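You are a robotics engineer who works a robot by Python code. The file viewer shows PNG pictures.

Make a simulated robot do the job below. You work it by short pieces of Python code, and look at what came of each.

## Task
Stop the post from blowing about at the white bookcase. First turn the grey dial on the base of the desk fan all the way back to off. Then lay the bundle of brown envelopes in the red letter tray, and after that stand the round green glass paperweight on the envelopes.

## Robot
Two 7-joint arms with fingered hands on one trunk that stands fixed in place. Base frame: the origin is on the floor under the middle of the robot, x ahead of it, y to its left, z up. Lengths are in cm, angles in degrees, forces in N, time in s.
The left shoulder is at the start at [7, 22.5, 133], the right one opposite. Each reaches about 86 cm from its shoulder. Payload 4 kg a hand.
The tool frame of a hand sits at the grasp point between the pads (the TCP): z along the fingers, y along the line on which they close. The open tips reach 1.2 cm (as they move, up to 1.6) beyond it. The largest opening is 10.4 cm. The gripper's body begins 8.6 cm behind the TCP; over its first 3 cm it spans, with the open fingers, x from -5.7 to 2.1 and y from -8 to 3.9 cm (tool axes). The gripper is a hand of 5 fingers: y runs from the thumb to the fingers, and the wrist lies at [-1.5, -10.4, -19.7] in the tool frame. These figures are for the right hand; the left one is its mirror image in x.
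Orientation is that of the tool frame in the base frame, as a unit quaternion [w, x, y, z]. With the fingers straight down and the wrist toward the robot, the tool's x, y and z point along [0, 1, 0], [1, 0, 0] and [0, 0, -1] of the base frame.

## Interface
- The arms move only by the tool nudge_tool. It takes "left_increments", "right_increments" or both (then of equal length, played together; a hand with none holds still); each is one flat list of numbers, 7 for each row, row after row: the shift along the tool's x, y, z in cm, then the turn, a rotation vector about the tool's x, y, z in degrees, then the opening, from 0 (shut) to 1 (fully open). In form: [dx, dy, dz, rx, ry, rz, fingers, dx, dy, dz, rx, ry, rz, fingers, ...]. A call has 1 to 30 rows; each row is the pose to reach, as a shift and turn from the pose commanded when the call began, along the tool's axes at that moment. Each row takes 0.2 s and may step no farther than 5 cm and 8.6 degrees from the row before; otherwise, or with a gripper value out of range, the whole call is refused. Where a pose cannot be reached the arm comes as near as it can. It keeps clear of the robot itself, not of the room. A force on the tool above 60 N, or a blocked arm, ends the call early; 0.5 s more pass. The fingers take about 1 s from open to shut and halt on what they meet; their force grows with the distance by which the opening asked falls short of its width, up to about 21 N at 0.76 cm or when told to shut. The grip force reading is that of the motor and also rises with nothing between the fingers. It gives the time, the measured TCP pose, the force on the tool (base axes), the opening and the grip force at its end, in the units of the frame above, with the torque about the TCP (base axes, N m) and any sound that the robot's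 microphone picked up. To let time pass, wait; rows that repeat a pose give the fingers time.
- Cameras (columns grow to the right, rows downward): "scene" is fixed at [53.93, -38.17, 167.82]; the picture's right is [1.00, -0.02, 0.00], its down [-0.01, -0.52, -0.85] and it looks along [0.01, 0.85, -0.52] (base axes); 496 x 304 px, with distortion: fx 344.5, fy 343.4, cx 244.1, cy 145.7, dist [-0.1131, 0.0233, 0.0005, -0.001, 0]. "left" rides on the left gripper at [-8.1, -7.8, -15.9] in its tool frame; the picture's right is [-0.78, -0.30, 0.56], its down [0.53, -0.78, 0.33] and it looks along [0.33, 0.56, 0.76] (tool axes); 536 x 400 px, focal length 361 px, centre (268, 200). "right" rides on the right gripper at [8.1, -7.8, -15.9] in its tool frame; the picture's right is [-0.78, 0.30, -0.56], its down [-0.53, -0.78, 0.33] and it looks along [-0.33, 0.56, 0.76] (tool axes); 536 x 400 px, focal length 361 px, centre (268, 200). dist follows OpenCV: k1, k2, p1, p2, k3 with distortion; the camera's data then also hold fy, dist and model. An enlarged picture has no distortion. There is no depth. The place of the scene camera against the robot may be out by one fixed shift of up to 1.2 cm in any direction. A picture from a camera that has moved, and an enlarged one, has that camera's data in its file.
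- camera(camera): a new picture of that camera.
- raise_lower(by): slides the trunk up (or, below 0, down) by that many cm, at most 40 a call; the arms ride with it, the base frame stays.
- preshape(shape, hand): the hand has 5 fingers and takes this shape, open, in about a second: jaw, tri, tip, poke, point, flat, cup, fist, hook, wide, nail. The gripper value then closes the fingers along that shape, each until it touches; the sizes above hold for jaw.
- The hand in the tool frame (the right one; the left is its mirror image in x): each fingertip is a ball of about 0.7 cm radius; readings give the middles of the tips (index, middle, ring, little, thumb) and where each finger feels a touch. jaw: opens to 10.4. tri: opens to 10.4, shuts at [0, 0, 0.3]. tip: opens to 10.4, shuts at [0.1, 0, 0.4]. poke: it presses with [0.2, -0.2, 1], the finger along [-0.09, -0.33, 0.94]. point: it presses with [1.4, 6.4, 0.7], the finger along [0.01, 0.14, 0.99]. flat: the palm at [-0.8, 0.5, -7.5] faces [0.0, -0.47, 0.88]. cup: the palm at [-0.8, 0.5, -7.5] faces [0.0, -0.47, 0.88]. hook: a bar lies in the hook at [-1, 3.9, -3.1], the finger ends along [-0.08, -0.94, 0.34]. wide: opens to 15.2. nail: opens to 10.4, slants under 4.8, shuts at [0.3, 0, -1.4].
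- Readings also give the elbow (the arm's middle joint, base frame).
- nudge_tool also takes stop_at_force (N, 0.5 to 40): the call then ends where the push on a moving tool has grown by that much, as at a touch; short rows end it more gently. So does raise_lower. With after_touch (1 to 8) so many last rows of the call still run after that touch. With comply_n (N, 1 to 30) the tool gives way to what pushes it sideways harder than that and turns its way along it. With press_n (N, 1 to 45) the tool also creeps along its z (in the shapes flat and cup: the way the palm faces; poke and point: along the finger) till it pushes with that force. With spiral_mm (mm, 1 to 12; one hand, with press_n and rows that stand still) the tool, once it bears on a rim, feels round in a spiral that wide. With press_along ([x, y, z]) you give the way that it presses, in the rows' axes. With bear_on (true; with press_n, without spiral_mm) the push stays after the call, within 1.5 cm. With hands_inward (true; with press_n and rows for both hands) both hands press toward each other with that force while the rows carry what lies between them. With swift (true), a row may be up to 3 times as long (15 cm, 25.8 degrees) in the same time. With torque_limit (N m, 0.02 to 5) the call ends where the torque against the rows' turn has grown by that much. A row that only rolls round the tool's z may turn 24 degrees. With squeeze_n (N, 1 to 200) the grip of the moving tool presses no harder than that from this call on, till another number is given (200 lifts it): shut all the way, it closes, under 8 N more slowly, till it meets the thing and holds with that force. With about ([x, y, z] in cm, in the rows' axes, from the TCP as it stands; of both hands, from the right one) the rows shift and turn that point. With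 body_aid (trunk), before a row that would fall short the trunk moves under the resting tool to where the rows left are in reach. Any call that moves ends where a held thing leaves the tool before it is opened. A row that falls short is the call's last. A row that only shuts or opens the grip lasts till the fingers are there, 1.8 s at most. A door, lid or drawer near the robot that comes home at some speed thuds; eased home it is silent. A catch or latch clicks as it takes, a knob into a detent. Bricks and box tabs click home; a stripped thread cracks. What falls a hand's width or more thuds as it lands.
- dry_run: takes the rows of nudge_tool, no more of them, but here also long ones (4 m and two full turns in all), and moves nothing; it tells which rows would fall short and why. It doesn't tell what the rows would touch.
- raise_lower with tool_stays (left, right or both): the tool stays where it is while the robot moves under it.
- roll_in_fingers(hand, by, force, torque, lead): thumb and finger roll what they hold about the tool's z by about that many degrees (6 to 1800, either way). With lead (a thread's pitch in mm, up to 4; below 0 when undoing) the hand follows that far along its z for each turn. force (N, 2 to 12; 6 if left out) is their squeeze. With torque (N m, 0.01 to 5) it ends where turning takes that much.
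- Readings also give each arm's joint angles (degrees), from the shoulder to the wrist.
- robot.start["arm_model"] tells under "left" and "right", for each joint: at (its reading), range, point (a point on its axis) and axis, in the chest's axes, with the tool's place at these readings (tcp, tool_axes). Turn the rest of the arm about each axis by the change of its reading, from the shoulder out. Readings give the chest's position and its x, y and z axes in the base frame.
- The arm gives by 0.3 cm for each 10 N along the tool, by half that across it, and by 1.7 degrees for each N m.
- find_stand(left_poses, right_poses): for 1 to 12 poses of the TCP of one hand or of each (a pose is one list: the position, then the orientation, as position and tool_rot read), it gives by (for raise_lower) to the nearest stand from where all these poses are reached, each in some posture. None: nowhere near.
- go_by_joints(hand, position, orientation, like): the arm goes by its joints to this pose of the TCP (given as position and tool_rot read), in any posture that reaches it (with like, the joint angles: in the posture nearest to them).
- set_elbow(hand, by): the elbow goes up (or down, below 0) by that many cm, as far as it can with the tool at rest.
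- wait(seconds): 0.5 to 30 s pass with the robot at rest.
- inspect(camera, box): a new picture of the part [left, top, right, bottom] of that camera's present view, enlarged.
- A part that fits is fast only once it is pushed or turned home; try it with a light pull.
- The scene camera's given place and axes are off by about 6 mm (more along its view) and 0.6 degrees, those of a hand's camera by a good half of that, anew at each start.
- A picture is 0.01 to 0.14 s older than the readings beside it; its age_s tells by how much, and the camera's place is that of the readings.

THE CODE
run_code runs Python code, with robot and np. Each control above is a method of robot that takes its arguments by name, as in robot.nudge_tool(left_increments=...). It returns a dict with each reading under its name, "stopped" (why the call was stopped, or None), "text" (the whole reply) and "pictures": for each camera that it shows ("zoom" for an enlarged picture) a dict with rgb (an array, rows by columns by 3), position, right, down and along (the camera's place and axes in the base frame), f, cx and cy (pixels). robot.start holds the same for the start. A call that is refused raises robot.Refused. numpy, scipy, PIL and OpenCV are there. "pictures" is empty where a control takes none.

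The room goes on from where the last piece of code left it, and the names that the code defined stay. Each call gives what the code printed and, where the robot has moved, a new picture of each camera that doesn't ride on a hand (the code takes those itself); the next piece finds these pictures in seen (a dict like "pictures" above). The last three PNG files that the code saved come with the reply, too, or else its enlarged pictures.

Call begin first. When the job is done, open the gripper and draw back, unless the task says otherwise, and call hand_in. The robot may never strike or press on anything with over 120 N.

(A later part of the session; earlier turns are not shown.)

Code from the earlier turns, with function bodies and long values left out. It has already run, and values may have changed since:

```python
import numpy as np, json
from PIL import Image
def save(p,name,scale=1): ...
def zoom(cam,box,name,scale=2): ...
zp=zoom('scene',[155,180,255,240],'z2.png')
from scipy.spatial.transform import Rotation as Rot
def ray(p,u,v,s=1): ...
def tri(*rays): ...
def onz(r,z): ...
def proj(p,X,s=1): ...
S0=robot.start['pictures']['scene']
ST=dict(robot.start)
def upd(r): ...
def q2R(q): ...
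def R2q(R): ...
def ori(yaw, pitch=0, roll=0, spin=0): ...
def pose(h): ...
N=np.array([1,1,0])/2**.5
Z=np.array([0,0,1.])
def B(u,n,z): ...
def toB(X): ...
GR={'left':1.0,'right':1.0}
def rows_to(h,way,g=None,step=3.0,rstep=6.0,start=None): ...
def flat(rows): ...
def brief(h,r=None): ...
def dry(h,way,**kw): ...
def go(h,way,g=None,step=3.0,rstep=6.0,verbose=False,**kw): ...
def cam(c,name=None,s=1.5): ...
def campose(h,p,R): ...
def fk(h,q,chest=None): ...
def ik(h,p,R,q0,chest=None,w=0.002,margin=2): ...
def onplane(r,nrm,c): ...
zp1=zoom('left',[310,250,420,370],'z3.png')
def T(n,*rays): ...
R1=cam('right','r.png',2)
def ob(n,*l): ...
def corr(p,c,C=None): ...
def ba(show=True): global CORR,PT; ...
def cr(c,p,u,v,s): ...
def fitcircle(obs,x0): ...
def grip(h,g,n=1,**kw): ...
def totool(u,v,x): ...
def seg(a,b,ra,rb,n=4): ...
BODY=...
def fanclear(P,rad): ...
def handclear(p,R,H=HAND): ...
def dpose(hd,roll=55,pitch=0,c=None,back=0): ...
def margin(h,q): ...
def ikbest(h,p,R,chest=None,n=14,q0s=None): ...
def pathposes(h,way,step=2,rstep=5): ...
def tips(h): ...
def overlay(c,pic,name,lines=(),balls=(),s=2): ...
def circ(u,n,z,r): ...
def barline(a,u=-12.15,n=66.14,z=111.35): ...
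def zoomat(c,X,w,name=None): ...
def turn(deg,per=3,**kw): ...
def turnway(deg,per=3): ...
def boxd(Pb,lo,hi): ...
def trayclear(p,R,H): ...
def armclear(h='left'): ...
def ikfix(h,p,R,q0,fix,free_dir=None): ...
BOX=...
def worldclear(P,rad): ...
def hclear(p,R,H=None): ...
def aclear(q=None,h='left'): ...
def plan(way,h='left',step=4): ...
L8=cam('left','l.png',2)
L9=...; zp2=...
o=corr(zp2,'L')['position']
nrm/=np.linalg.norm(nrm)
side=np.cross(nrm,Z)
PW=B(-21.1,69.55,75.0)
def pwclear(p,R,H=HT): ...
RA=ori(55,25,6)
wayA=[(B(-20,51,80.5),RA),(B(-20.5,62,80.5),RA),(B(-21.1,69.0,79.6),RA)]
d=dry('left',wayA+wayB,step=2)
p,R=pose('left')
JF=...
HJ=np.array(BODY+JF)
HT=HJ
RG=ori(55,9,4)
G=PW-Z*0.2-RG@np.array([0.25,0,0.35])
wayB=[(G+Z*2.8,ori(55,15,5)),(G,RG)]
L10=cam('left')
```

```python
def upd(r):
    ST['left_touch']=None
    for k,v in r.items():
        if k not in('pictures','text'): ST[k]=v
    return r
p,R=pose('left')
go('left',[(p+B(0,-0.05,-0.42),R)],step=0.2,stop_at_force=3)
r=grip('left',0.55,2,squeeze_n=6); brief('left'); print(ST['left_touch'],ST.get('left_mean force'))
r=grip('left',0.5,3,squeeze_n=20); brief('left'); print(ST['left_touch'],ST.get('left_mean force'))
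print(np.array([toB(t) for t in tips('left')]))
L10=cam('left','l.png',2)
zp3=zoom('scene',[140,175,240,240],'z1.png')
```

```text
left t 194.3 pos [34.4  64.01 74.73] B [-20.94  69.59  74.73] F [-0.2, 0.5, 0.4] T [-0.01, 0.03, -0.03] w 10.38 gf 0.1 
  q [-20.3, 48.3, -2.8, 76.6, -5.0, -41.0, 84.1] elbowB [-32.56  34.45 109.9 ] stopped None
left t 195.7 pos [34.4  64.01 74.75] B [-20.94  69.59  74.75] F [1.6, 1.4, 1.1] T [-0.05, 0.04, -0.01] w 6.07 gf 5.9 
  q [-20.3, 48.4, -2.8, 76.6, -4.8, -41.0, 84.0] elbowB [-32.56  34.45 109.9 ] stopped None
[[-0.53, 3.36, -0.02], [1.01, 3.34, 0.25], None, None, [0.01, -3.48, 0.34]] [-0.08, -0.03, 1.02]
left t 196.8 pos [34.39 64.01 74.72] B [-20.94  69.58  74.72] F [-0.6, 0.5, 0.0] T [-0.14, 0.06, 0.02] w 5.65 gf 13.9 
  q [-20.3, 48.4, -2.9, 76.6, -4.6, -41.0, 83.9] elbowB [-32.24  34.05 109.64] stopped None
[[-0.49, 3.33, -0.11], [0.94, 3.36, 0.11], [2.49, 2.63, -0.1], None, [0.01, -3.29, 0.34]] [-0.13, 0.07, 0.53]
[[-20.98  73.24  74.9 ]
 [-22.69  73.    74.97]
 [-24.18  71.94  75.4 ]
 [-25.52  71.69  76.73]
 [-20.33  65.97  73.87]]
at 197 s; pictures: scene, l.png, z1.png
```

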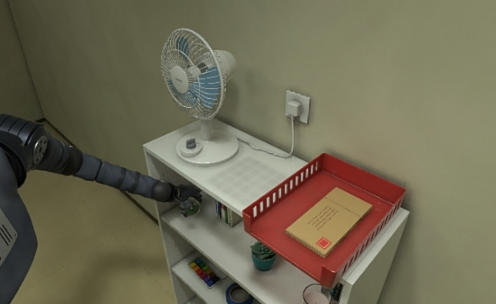

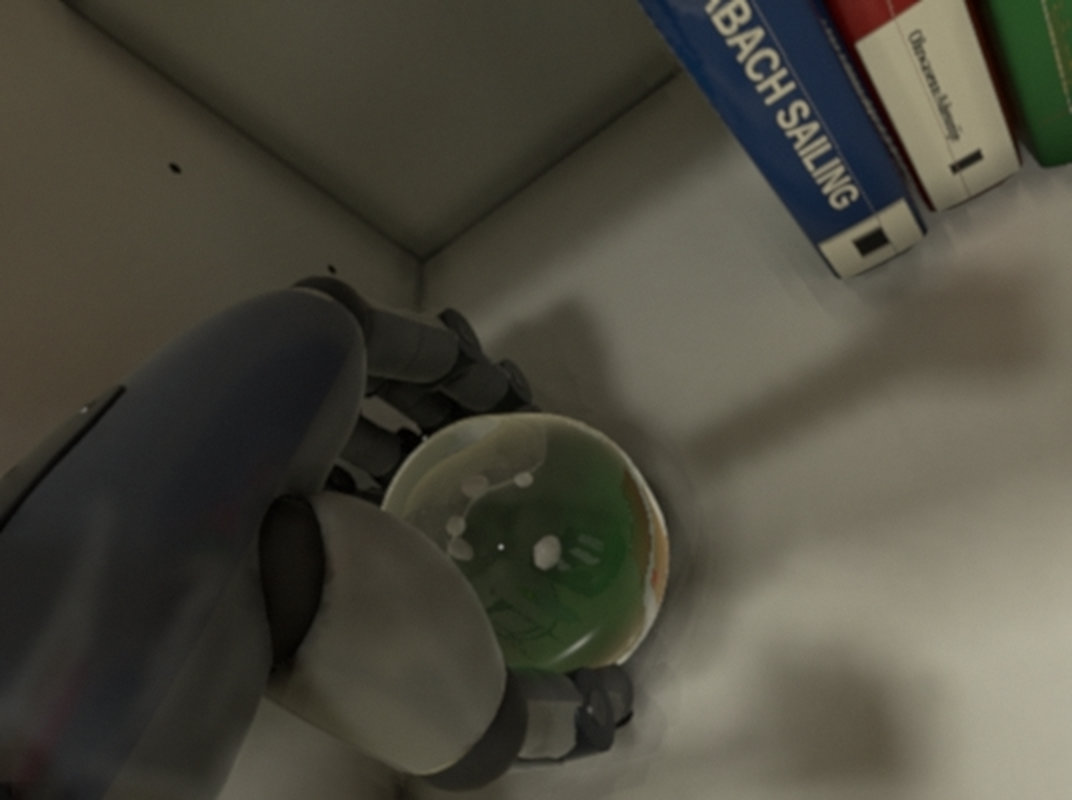

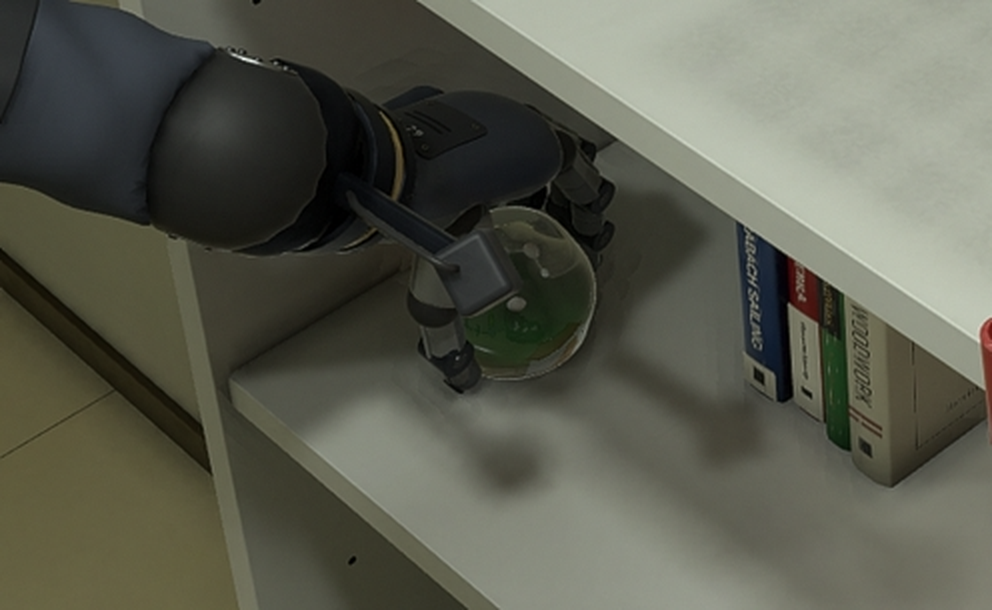

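```python
r=grip('left',0.42,3,squeeze_n=18); brief('left'); print(ST['left_touch'],ST.get('left_mean force'))
PG,RGa=pose('left'); La=cam('left')
go('left',[(PG+B(0.2,-0.5,1.6),RGa)],step=0.4)
r=upd(robot.wait(seconds=1.5)); brief('left'); print(ST['left_touch'],ST.get('left_mean force'),aclear())
Lb=cam('left')
Image.fromarray(np.hstack([La['rgb'][150:400,150:400],Lb['rgb'][150:400,150:400]]).astype(np.uint8)).resize((1250,625),Image.LANCZOS).save('l.png')
```

```text
left t 197.6 pos [34.39 64.01 74.72] B [-20.94  69.58  74.72] F [-0.4, 0.3, -0.5] T [-0.12, 0.09, -0.01] w 5.63 gf 17.5 
  q [-20.3, 48.4, -2.9, 76.6, -4.6, -41.0, 83.9] elbowB [-32.6   34.15 109.35] stopped None
[[-0.6, 3.35, 0.06], [1.02, 3.27, 0.26], [2.36, 2.65, 0.04], None, [0.0, -3.31, 0.32]] [-0.35, -0.03, -0.15]
left t 198.9 pos [34.27 63.33 76.41] B [-20.55  69.01  76.41] F [1.2, 0.1, -5.2] T [-0.04, -0.02, -0.01] w 5.65 gf 18.0 
  q [-23.5, 50.6, -1.9, 81.5, -3.6, -43.8, 85.6] elbowB [-33.51  34.66 110.82] stopped None
left t 200.4 pos [34.29 63.32 76.37] B [-20.53  69.02  76.37] F [0.0, -0.4, -4.1] T [0.01, -0.04, 0.02] w 5.65 gf 17.9 
  q [-23.4, 50.6, -2.0, 81.4, -3.6, -43.7, 85.5] elbowB [-33.65  34.44 110.91] stopped None
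[[-0.61, 3.35, -0.04], [0.93, 3.23, 0.19], [2.4, 2.58, 0.02], None, [-0.01, -3.22, 0.12]] [-0.03, 0.18, -3.95] (np.float64(3.8), 0)
at 200 s; pictures: scene, l.png
```

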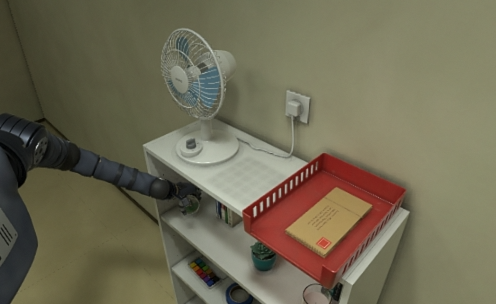

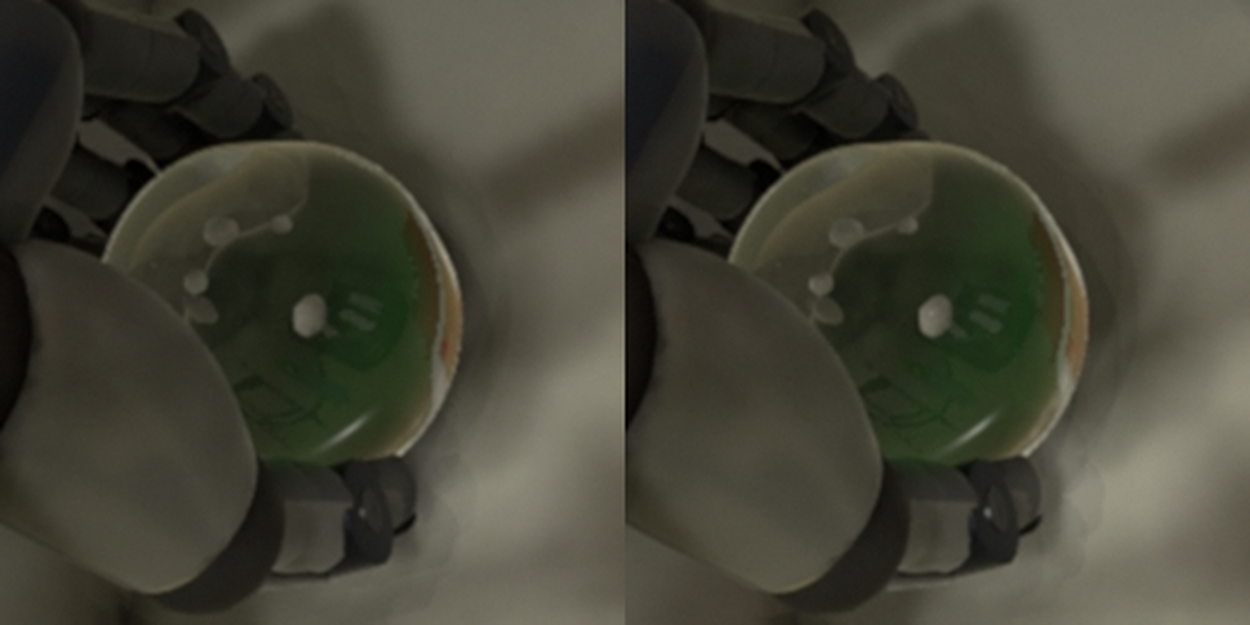

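```python
def yawed(dy): return Rot.from_euler('z',dy,degrees=True).as_matrix()@RGa
CF=seg((-.5,-4.6,-5),(0,-3.7,.3),1.3,.8)
for x in (-.7,1.1,2.8,4.4): CF+=seg((x,2.9,-8.1),(x,4.9,-3.8),1.1,1.05,3)+seg((x,4.9,-3.8),(x,3.8,.3 if x<4 else -1.5),1.05,.75,3)
HT=np.array(BODY+CF+[[.25,0,-.9,3.2]])
w0=[(B(-19.5,62,77),yawed(0)),(B(-16,50,77.5),yawed(-5))]
w1=[(B(-5,49,80),yawed(-45)),(B(5,49,88),yawed(-80)),(B(11,49,103),yawed(-90)),(B(15,51,117),yawed(-90)),(B(25,61,117),yawed(-75)),(B(36.3,71.6,116),yawed(-60)),(B(36.3,71.6,109),yawed(-60))]
plan(w0+w1,step=3)
d=dry('left',w0,step=1.2)
if 'every row' in d['text']:
    go('left',w0,step=1.2); print(ST['left_touch'],aclear())
    d=dry('left',w1,step=5,rstep=8.5)
```

```text
hand (np.float64(1.2), 6) arm (np.float64(5.2), 0) ik err 0.0 q end [ 64.38  27.45 -45.57  64.8   36.58 -63.39  19.16]
17 rows: every row is in reach
left fingertips at the last pose, as now bent (base frame): [[26.7, 49.1, 77.7], [25.4, 50.3, 77.8], [23.7, 50.8, 78.2], [22.6, 51.7, 79.5], [21.5, 44.0, 76.7]]
left t 204.2 pos [23.76 46.72 77.67] B [-16.24  49.84  77.67] F [0.2, 0.2, -4.3] T [0.01, 0.03, 0.03] w 5.54 gf 18.3 
  q [-47.3, 38.3, -0.3, 112.6, -25.8, -57.1, 94.3] elbowB [-38.16  23.24 112.  ] stopped None
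[[-0.51, 3.29, 0.05], [1.0, 3.17, 0.18], [2.55, 2.57, -0.04], None, [-0.02, -3.18, 0.12]] (np.float64(18.6), 0)
26 rows: every row is in reach
left fingertips at the last pose, as now bent (base frame): [[80.1, 24.1, 108.8], [80.2, 25.8, 108.9], [79.7, 27.5, 109.2], [79.8, 28.8, 110.6], [72.9, 25.3, 107.8]]
at 204 s; pictures: scene
```

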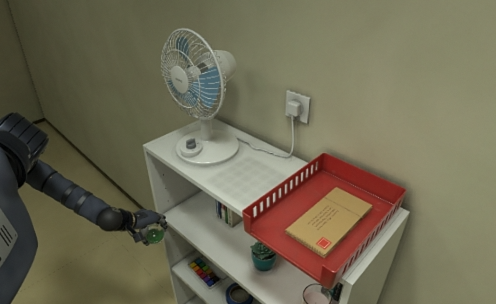

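```python
for w in w1[:-1]:
    d=robot.dry_run(left_increments=flat(rows_to('left',[w],step=1.5,rstep=4)))
    if 'every row' not in d['text']: print(d['text']); break
    go('left',[w],step=1.5,rstep=4); print(ST['left_touch'],hclear(*pose('left')),aclear())
    if ST['stopped'] or np.linalg.norm(pose('left')[0]-w[0])>1 or aclear()[0]<3: break
Lc=cam('left','l.png',2)
ze7=zoom('scene',[230,120,420,290],'z1.png')
```

```text
left t 206.7 pos [31.26 38.28 79.72] B [-4.96 49.17 79.72] F [0.7, 0.2, -4.3] T [0.02, -0.03, -0.01] w 5.54 gf 17.3 
  q [-41.5, 54.1, -11.7, 115.9, -24.1, -39.0, 80.5] elbowB [-37.92  31.37 114.67] stopped None
[[-0.47, 3.23, 0.01], [1.01, 3.19, 0.23], [2.47, 2.6, -0.02], None, [0.04, -3.37, 0.24]] (np.float64(8.7), 3) (np.float64(16.2), 0)
left t 209.0 pos [38.24 30.77 88.11] B [ 5.28 48.8  88.11] F [0.3, 0.6, -3.3] T [-0.01, 0.01, -0.02] w 5.46 gf 17.9 
  q [-15.6, 76.8, -30.7, 122.4, 4.5, -24.7, 54.8] elbowB [-33.9   43.03 121.94] stopped None
[[-0.48, 3.34, 0.04], [1.0, 3.11, 0.19], [2.55, 2.57, -0.07], None, [0.0, -3.19, 0.15]] (np.float64(7.0), 0) (np.float64(9.3), 0)
left t 211.5 pos [ 42.24  27.05 103.11] B [ 10.74  49.   103.11] F [0.3, 0.2, -5.1] T [-0.01, -0.03, -0.05] w 5.44 gf 17.9 
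  q [7.9, 86.8, -28.8, 133.5, 51.7, -33.8, 24.2] elbowB [-32.65  45.64 128.21] stopped None
[[-0.56, 3.34, 0.01], [1.05, 3.22, 0.22], [2.49, 2.58, -0.06], None, [0.0, -3.24, 0.21]] (np.float64(4.1), 0) (np.float64(13.0), -1)
left t 213.9 pos [ 47.03  25.49 116.68] B [ 15.23  51.28 116.68] F [-0.7, -0.4, -3.3] T [-0.01, -0.01, -0.01] w 5.4 gf 18.4 
  q [36.9, 71.4, -22.4, 129.4, 74.3, -67.3, 12.9] elbowB [-27.05  48.76 123.39] stopped None
[[-0.48, 3.32, -0.01], [0.98, 3.22, 0.22], [2.49, 2.62, -0.11], None, [0.04, -3.21, 0.2]] (np.float64(5.8), 8) (np.float64(10.2), -1)
left t 216.4 pos [ 60.65  25.43 117.07] B [ 24.9   60.87 117.07] F [0.2, -0.4, -5.4] T [0.01, -0.02, 0.01] w 5.41 gf 18.6 
  q [55.3, 48.4, -35.0, 105.6, 54.3, -78.5, 17.1] elbowB [-13.93  51.52 119.57] stopped None
[[-0.49, 3.32, -0.08], [0.96, 3.21, 0.26], [2.55, 2.59, -0.09], None, [0.03, -3.23, 0.22]] (np.float64(3.5), 8) (np.float64(6.7), -1)
left t 219.7 pos [ 76.36  24.99 116.17] B [ 36.32  71.67 116.17] F [-0.6, 0.5, -4.4] T [-0.01, 0.02, 0.02] w 5.4 gf 18.0 
  q [70.0, 26.7, -42.2, 65.7, 37.7, -71.1, 16.6] elbowB [ -0.23  50.62 122.18] stopped None
[[-0.6, 3.34, -0.06], [0.92, 3.2, 0.21], [2.45, 2.63, -0.17], None, [0.09, -3.27, 0.26]] (np.float64(8.3), 9) (np.float64(9.2), -1)
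at 220 s; pictures: scene, l.png, z1.png
```

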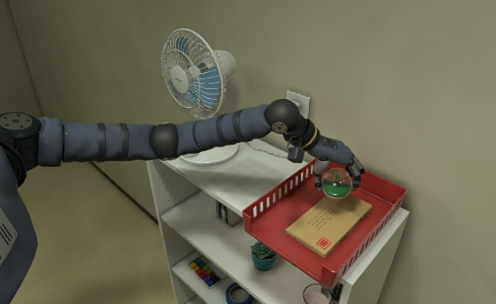

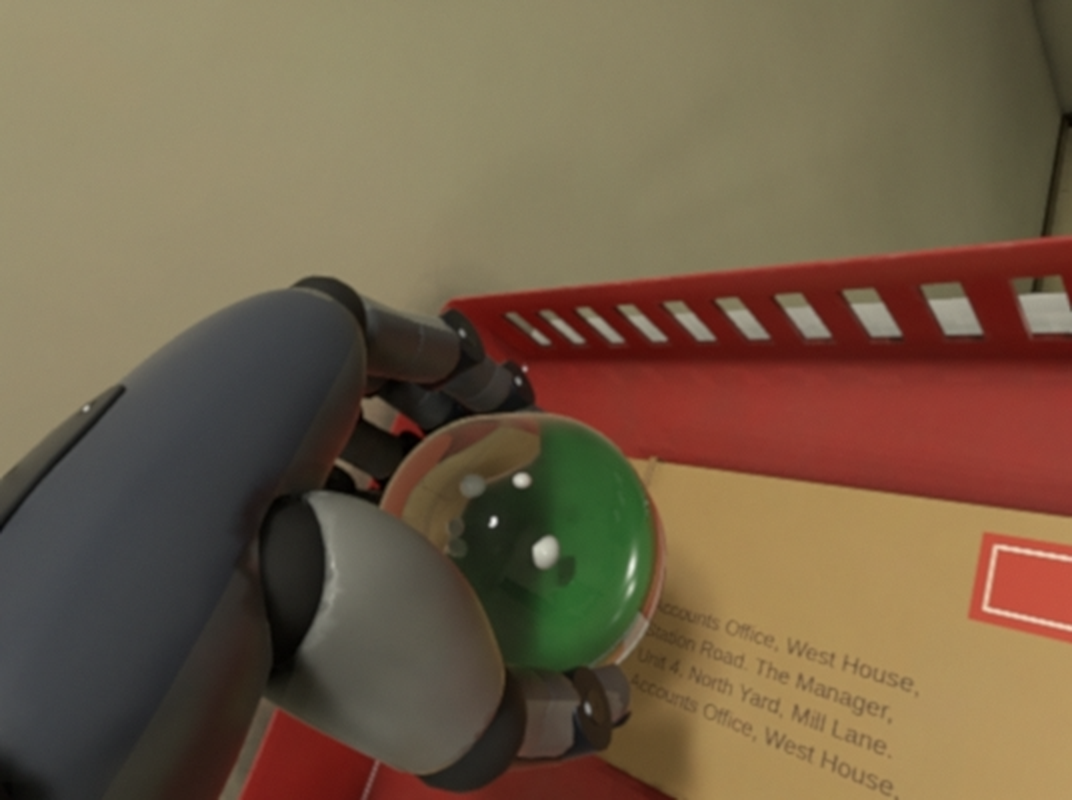

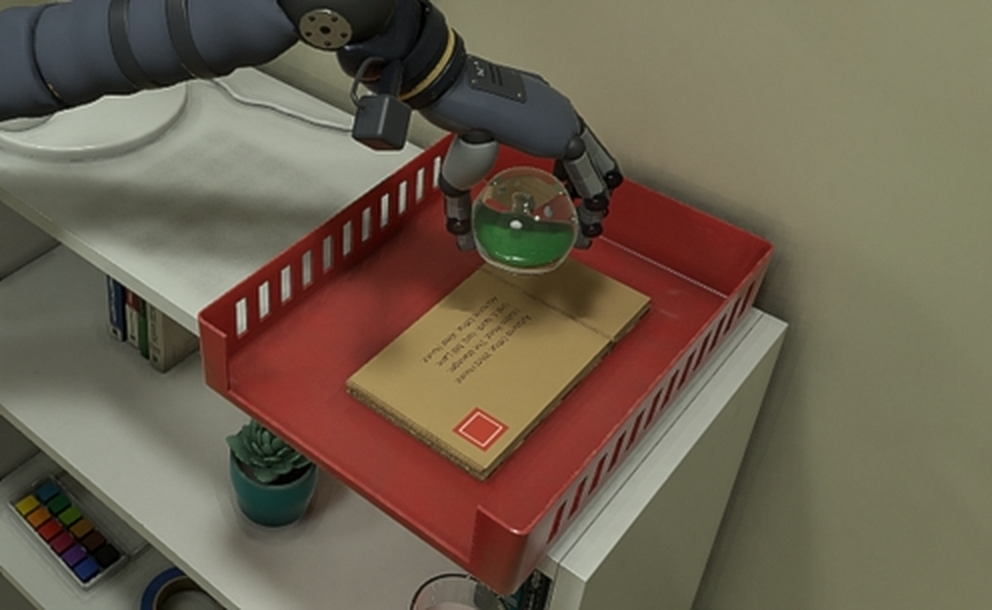

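```python
RPl=yawed(-60)
go('left',[(B(36.5,71.4,110.0),RPl)],step=0.8,stop_at_force=4)
if not ST['stopped']:
    go('left',[(B(36.5,71.4,107.9),RPl)],step=0.1,stop_at_force=4)
r=upd(robot.wait(seconds=0.8)); print(ST['left_mean force'],ST['left_ft_torque'],ST['left_touch'],aclear())
Lc=cam('left','l.png',2)
ze7=zoom('scene',[280,170,390,250],'z1.png')
```

```text
left t 222.5 pos [ 76.14  24.53 109.63] B [ 36.49  71.18 109.63] F [-0.4, -0.3, -3.9] T [0.02, 0.0, -0.01] w 5.45 gf 18.0 
  q [64.2, 27.2, -44.4, 66.1, 35.8, -64.8, 19.1] elbowB [ -1.15  50.06 119.35] stopped None
left t 226.8 pos [ 76.29  24.74 108.71] B [ 36.45  71.44 108.71] F [1.3, 0.1, -2.9] T [0.0, 0.05, 0.0] w 5.43 gf 17.7 
  q [63.6, 26.9, -44.4, 64.9, 35.5, -64.0, 18.9] elbowB [ -1.03  49.97 118.95] stopped stopped in row 18 (left hand): the force on the tool changed by as much as was asked; the commanded pose now lies on the row's line, as far along as the tool got
[0.13, 0.32, -2.94] [0.02, 0.01, 0.01] [[-0.54, 3.32, -0.04], [1.02, 3.21, 0.22], [2.54, 2.61, -0.17], None, [0.0, -3.23, 0.28]] (np.float64(8.2), 8)
at 228 s; pictures: scene, l.png, z1.png
```

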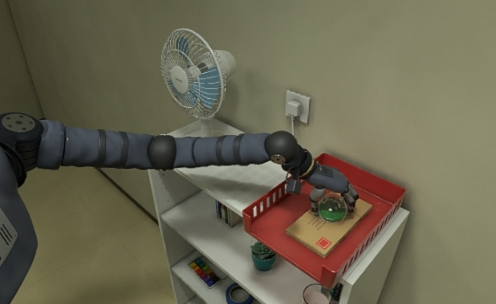

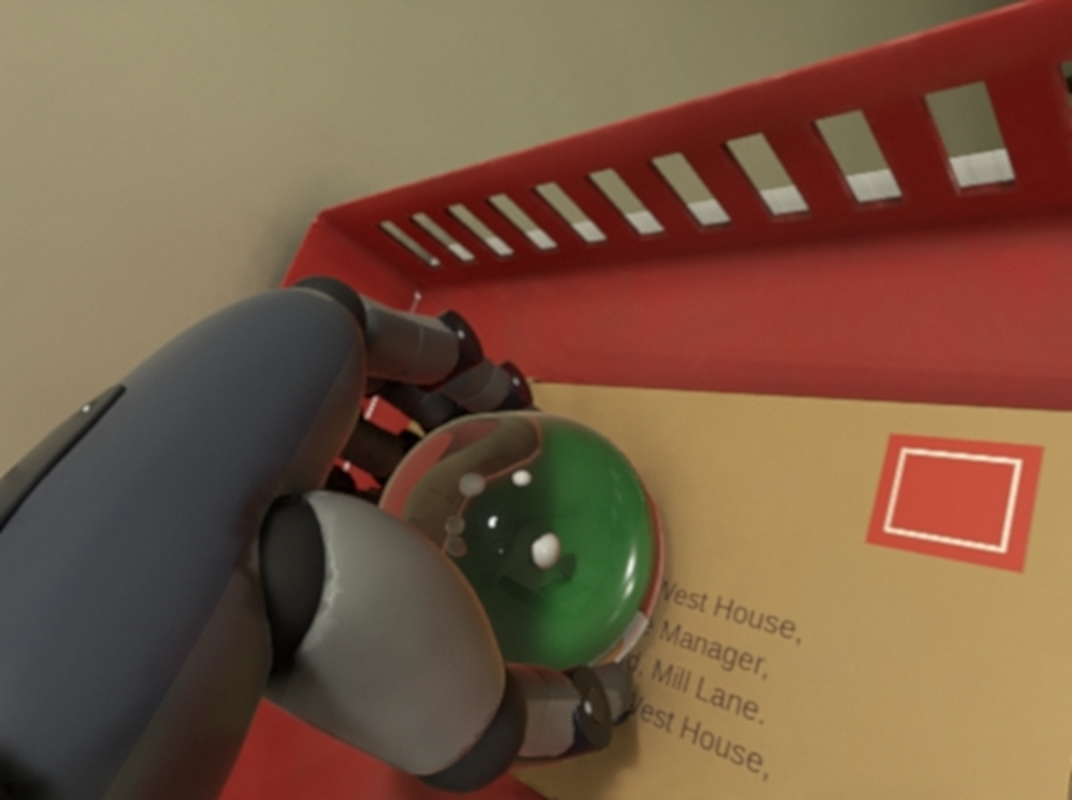

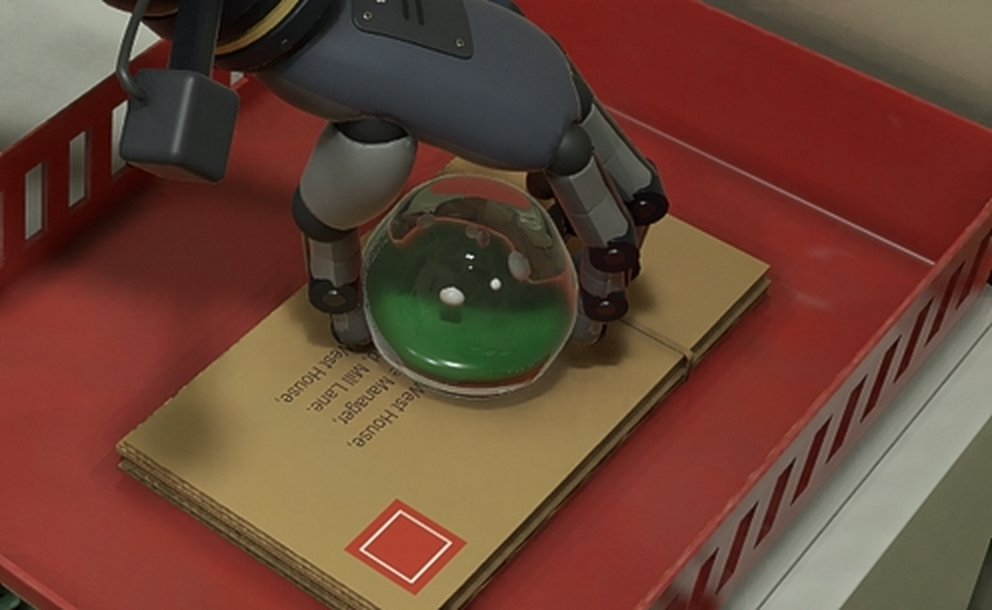

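```python
for i in range(4):
    p,R=pose('left'); go('left',[(p-Z*0.08,R)])
    r=upd(robot.wait(seconds=0.6)); print(ST['left_mean force'])
    if ST['left_mean force'][2]>-0.7: break
if ST['left_mean force'][2]>-1.5:
    grip('left',0.7,2); grip('left',0.95,2); brief('left'); print(ST['left_touch'],ST.get('left_mean force'))
    ze7=zoom('scene',[280,170,390,250],'z1.png')
    p,R=pose('left')
    go('left',[(p+Z*9,R)],step=1,stop_at_force=4); print(aclear())
    ze8=zoom('scene',[280,170,390,250],'z2.png')
    Ld=cam('left','l.png',2)
```

```text
left t 227.9 pos [ 76.31  24.77 108.73] B [ 36.44  71.47 108.73] F [0.6, -0.2, -2.0] T [-0.02, 0.07, -0.03] w 5.44 gf 19.0 
  q [63.5, 26.9, -44.4, 65.0, 35.5, -63.9, 18.9] elbowB [ -1.28  50.1  119.1 ] stopped None
[0.39, 0.46, -2.21]
left t 228.8 pos [ 76.29  24.78 108.72] B [ 36.42  71.47 108.72] F [0.8, -0.2, -1.3] T [0.01, 0.1, -0.02] w 5.44 gf 17.4 
  q [63.5, 26.9, -44.3, 64.9, 35.6, -63.9, 18.9] elbowB [ -1.28  50.1  119.1 ] stopped None
[0.68, 0.13, -0.94]
left t 229.8 pos [ 76.18  24.88 108.53] B [ 36.27  71.46 108.53] F [-0.4, -0.8, 0.2] T [0.0, 0.16, -0.01] w 5.47 gf 17.8 
  q [63.6, 26.9, -44.3, 64.7, 35.7, -63.9, 18.7] elbowB [ -1.12  50.21 118.93] stopped None
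[0.38, -0.14, 0.26]
left t 235.4 pos [ 76.27  24.72 108.57] B [ 36.45  71.41 108.57] F [-0.5, 0.5, 2.9] T [0.0, 0.12, -0.01] w 9.62 gf 0.0 
  q [63.5, 26.9, -44.3, 64.8, 35.5, -63.7, 18.8] elbowB [ -1.36  50.28 119.04] stopped None
[None, None, None, None, [0.05, -5.77, 0.86]] [-0.17, 0.02, 0.93]
left t 239.4 pos [ 76.35  24.8  117.24] B [ 36.45  71.52 117.24] F [-0.9, 0.5, -0.9] T [0.01, -0.02, 0.04] w 9.66 gf 0.0 
  q [71.5, 26.1, -42.3, 64.8, 37.9, -72.3, 16.5] elbowB [  0.21  50.86 122.87] stopped None
(np.float64(9.2), -1)
at 239 s; pictures: scene, z1.png, z2.png, l.png
```

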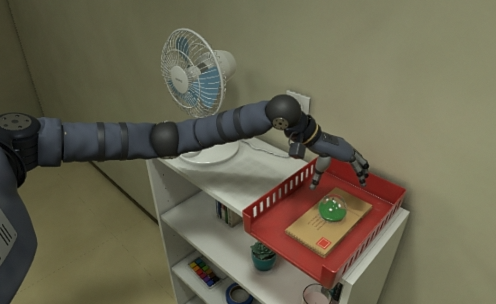

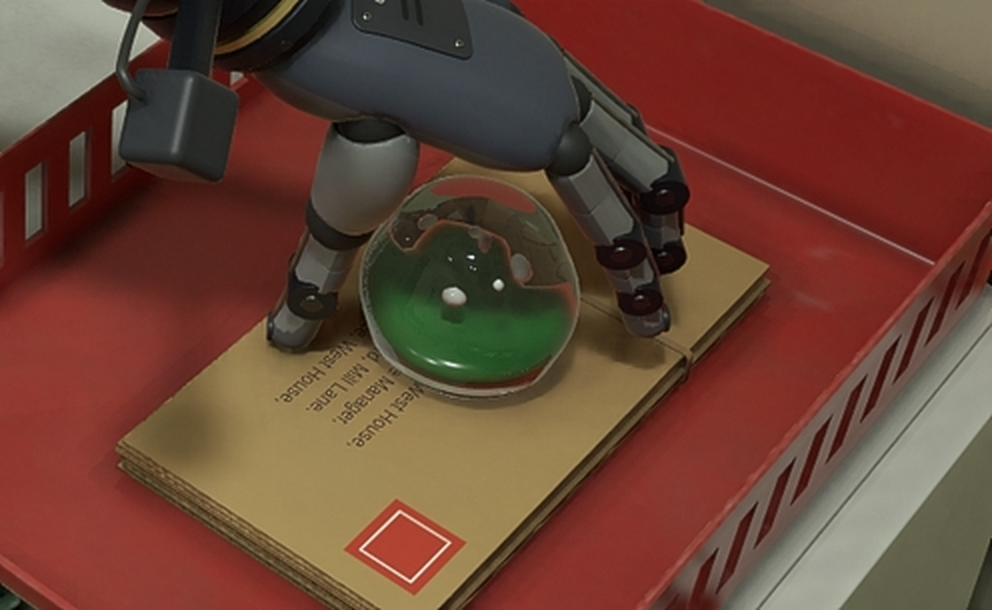

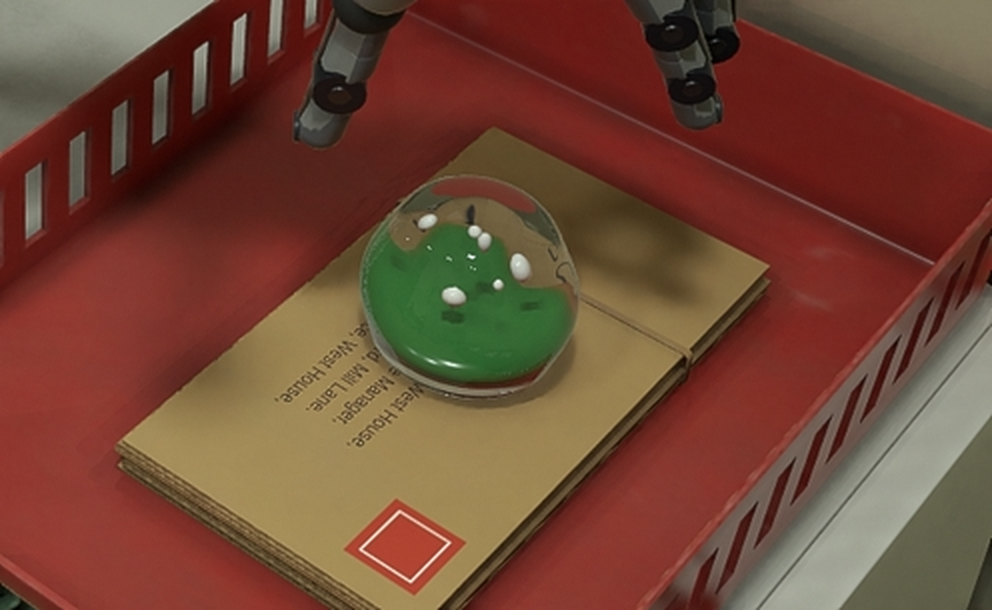

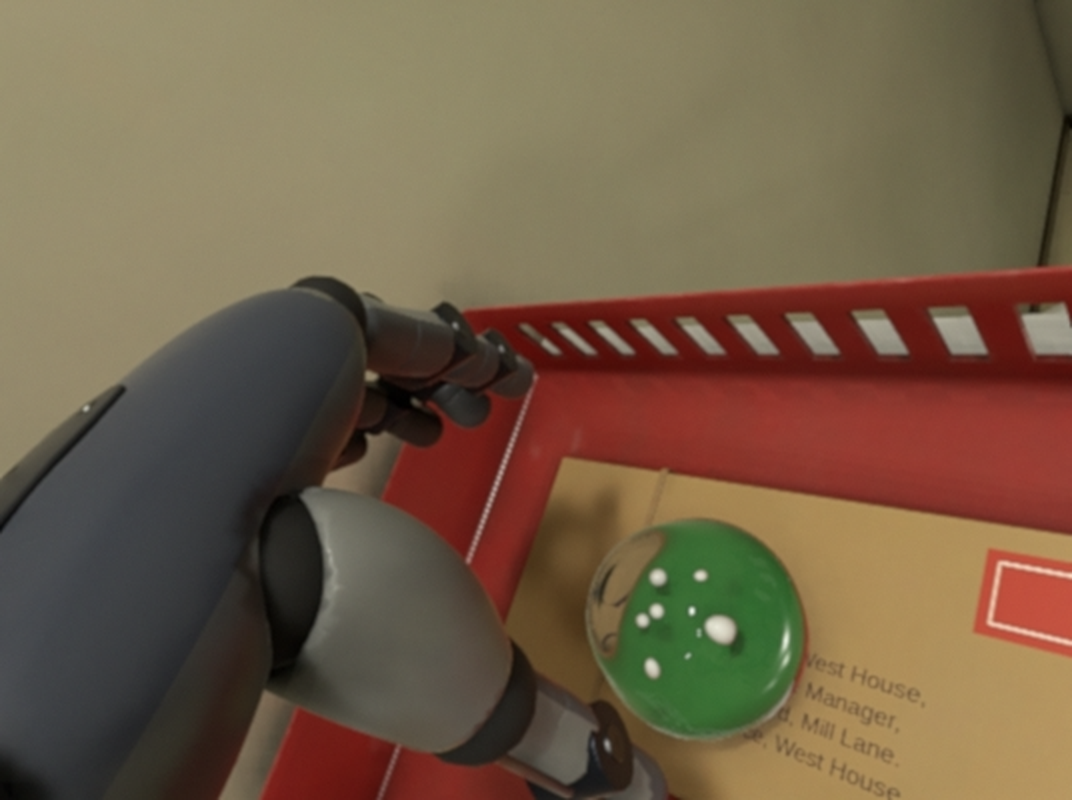

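```python
way=[(B(28,60,121),yawed(-75)),(B(20,44,120),yawed(-100))]
plan(way); d=dry('left',way,step=2)
if 'every row' in d['text']:
    go('left',way,step=2,g=1.0); print(aclear())
robot.wait(seconds=2)
zdF=zoom('scene',[165,125,245,175],'z1.png')
a=zoom('scene',[150,20,250,130],'tmp.png',1); robot.wait(seconds=1.7); b=zoom('scene',[150,20,250,130],'tmp.png',1)
print('blade diff',np.abs(a['rgb'].astype(float)-b['rgb']).mean())
SF=cam('scene')
Image.fromarray(np.vstack([S0['rgb'],SF['rgb']]).astype(np.uint8)).resize((992,1216),Image.LANCZOS).save('z2.png')
ztF=zoom('scene',[230,140,420,300],'z3.png')
save(zdF,'z1.png',2)
```

```text
hand (np.float64(6.7), 11) arm (np.float64(6.8), -1) ik err 0.0 q end [ 50.26  53.51 -26.81 131.71  73.19 -83.28  15.09]
17 rows: every row is in reach
left fingertips at the last pose, as now bent (base frame): [[48.8, 12.6, 120.7], [50.0, 13.8, 120.7], [51.1, 14.9, 121.2], [51.7, 16.4, 122.9], [41.2, 20.8, 119.0]]
left t 243.2 pos [ 45.18  16.88 120.2 ] B [ 20.01  43.88 120.2 ] F [-0.4, 0.5, -0.5] T [-0.02, -0.03, -0.01] w 9.75 gf 0.1 
  q [50.3, 53.1, -26.4, 131.7, 73.3, -84.0, 15.4] elbowB [-17.54  51.   119.56] stopped None
(np.float64(8.5), -1)
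blade diff 0.8012206945178918
at 249 s; pictures: scene, z2.png, z3.png, z1.png
```

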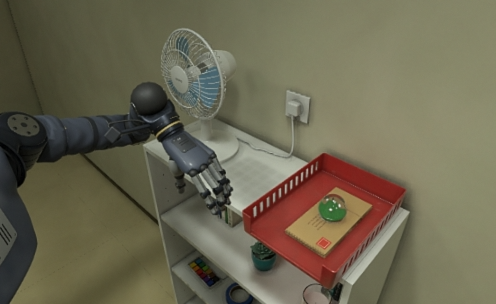

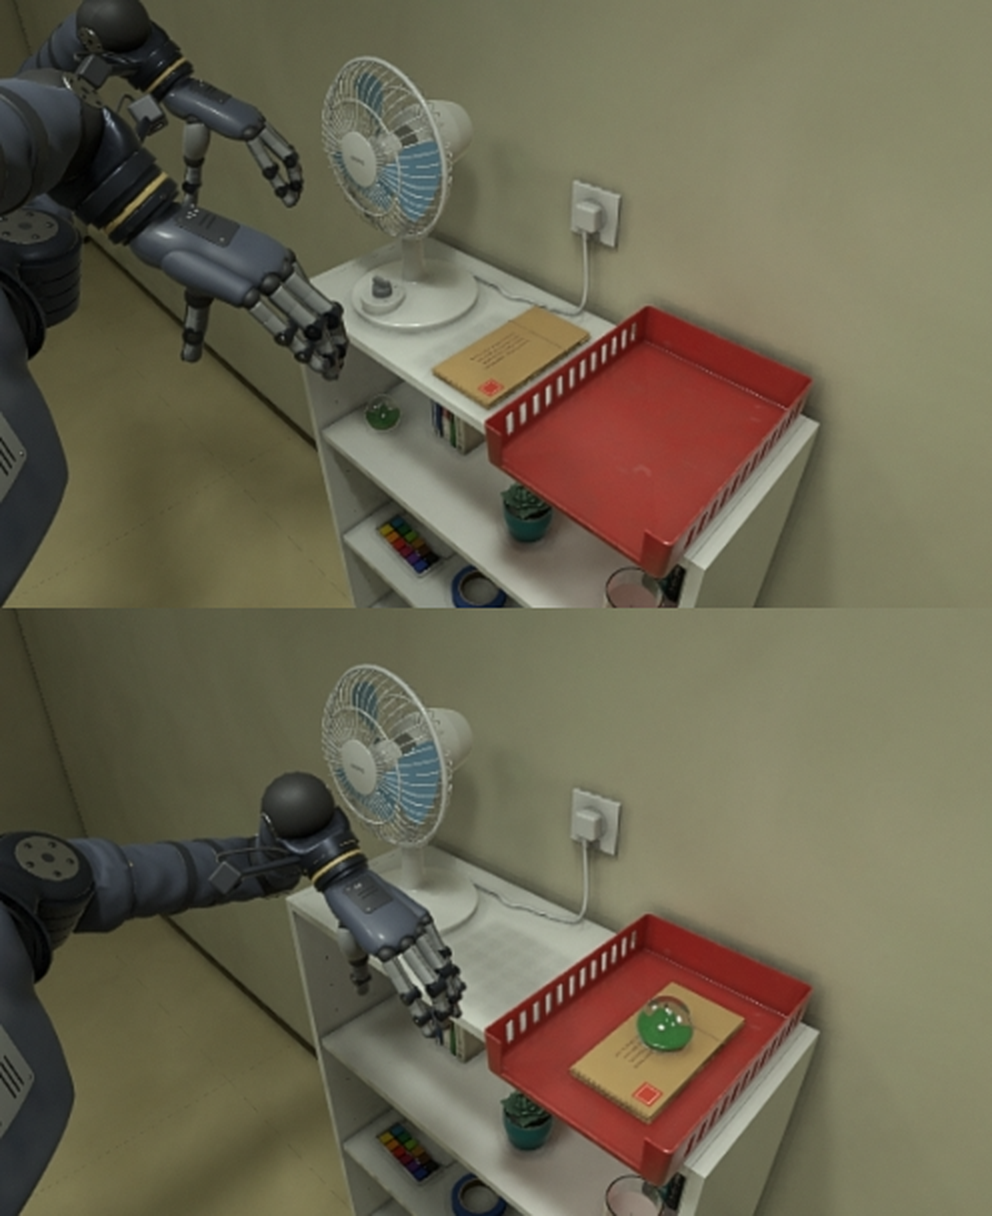

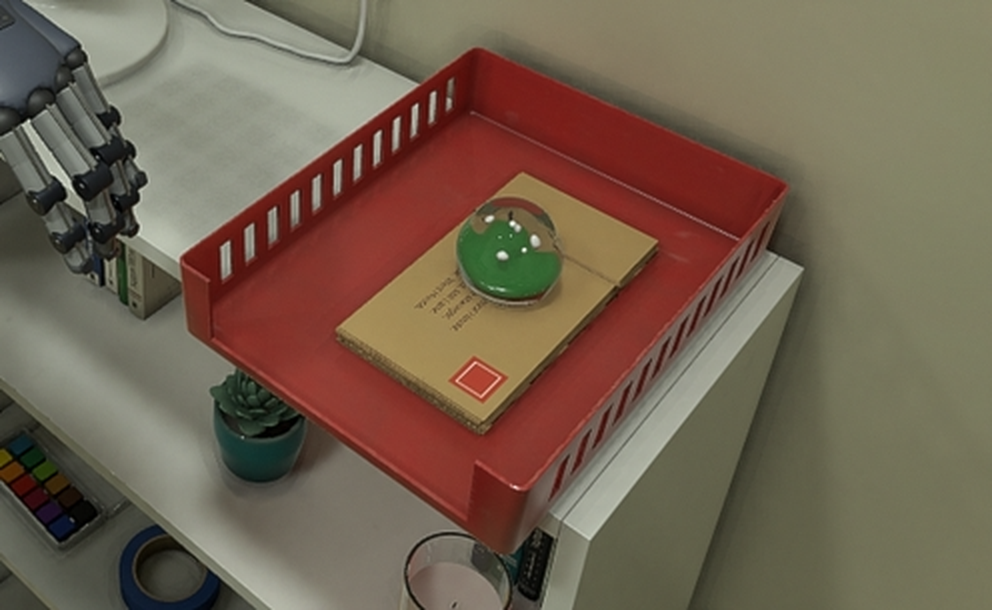

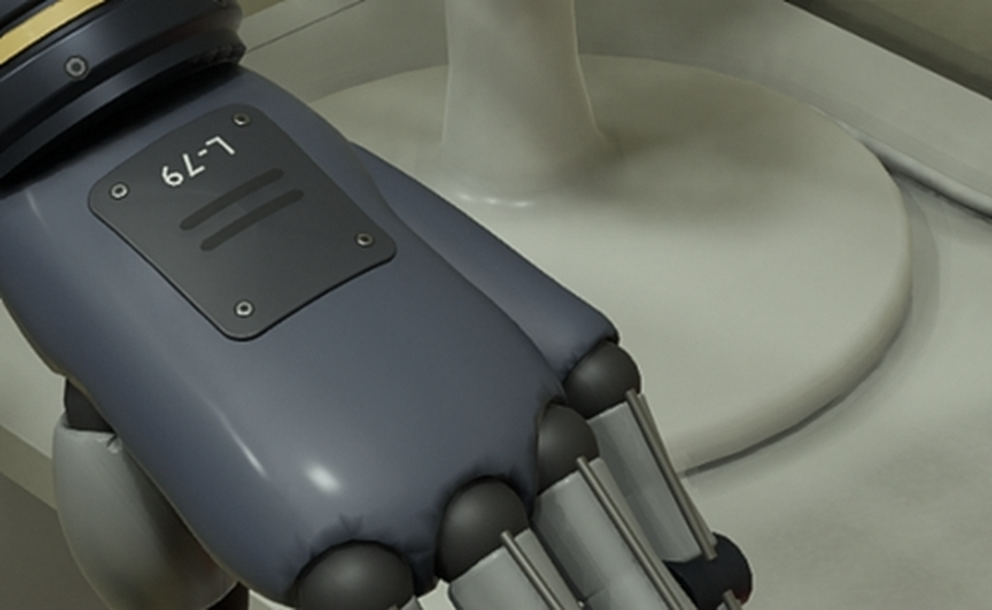

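```python
way=[(B(14,40,105),yawed(-100))]
plan(way); d=dry('left',way,step=2)
if 'every row' in d['text']:
    go('left',way,step=2); print(aclear())
zdF=zoom('scene',[165,125,245,175],'z1.png')
overlay('S',zdF,'z1.png',[barline(90,-12.27,66.25,111.15)])
```

```text
hand (np.float64(7.9), 8) arm (np.float64(9.9), 0) ik err 0.6 q end [ 18.41  73.13 -34.18 142.    52.73 -50.03  18.18]
9 rows: every row is in reach
left fingertips at the last pose, as now bent (base frame): [[42.0, 13.8, 105.7], [43.2, 15.1, 105.6], [44.3, 16.2, 106.1], [44.8, 17.7, 108.0], [34.1, 22.5, 103.9]]
left t 253.5 pos [ 38.3   18.41 104.97] B [ 14.06  40.1  104.97] F [0.4, -0.4, 0.4] T [-0.01, 0.0, 0.01] w 9.75 gf 0.0 
  q [8.5, 69.5, -23.3, 143.4, 51.7, -53.8, 15.7] elbowB [-30.16  45.15 118.99] stopped None
(np.float64(13.8), 0)
at 254 s; pictures: scene, z1.png
```

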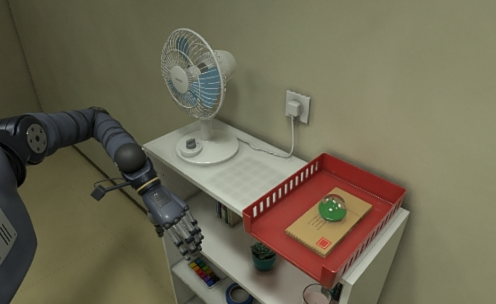

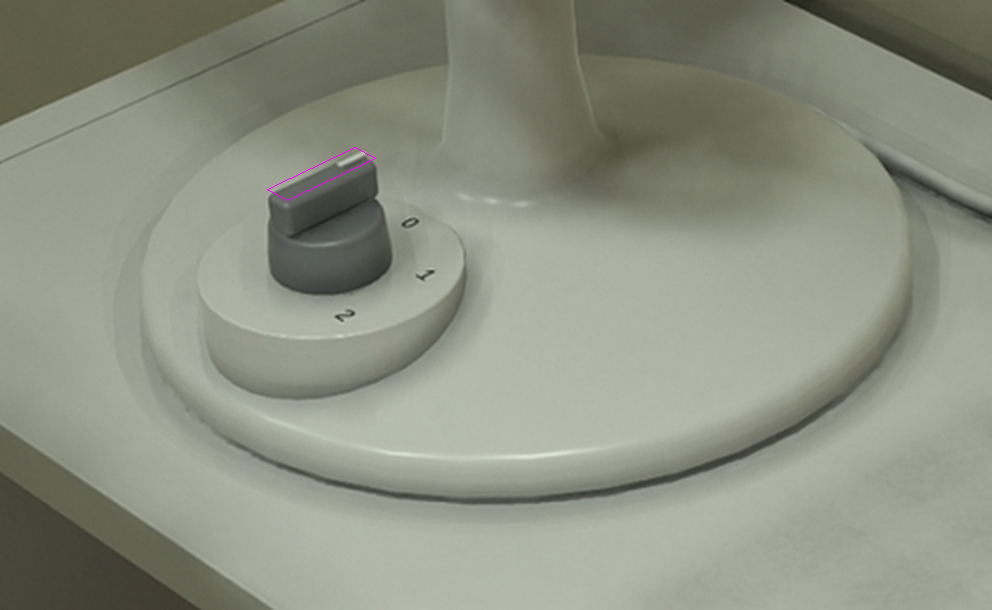

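Request:
hand_in()

```text
Handed in.
```

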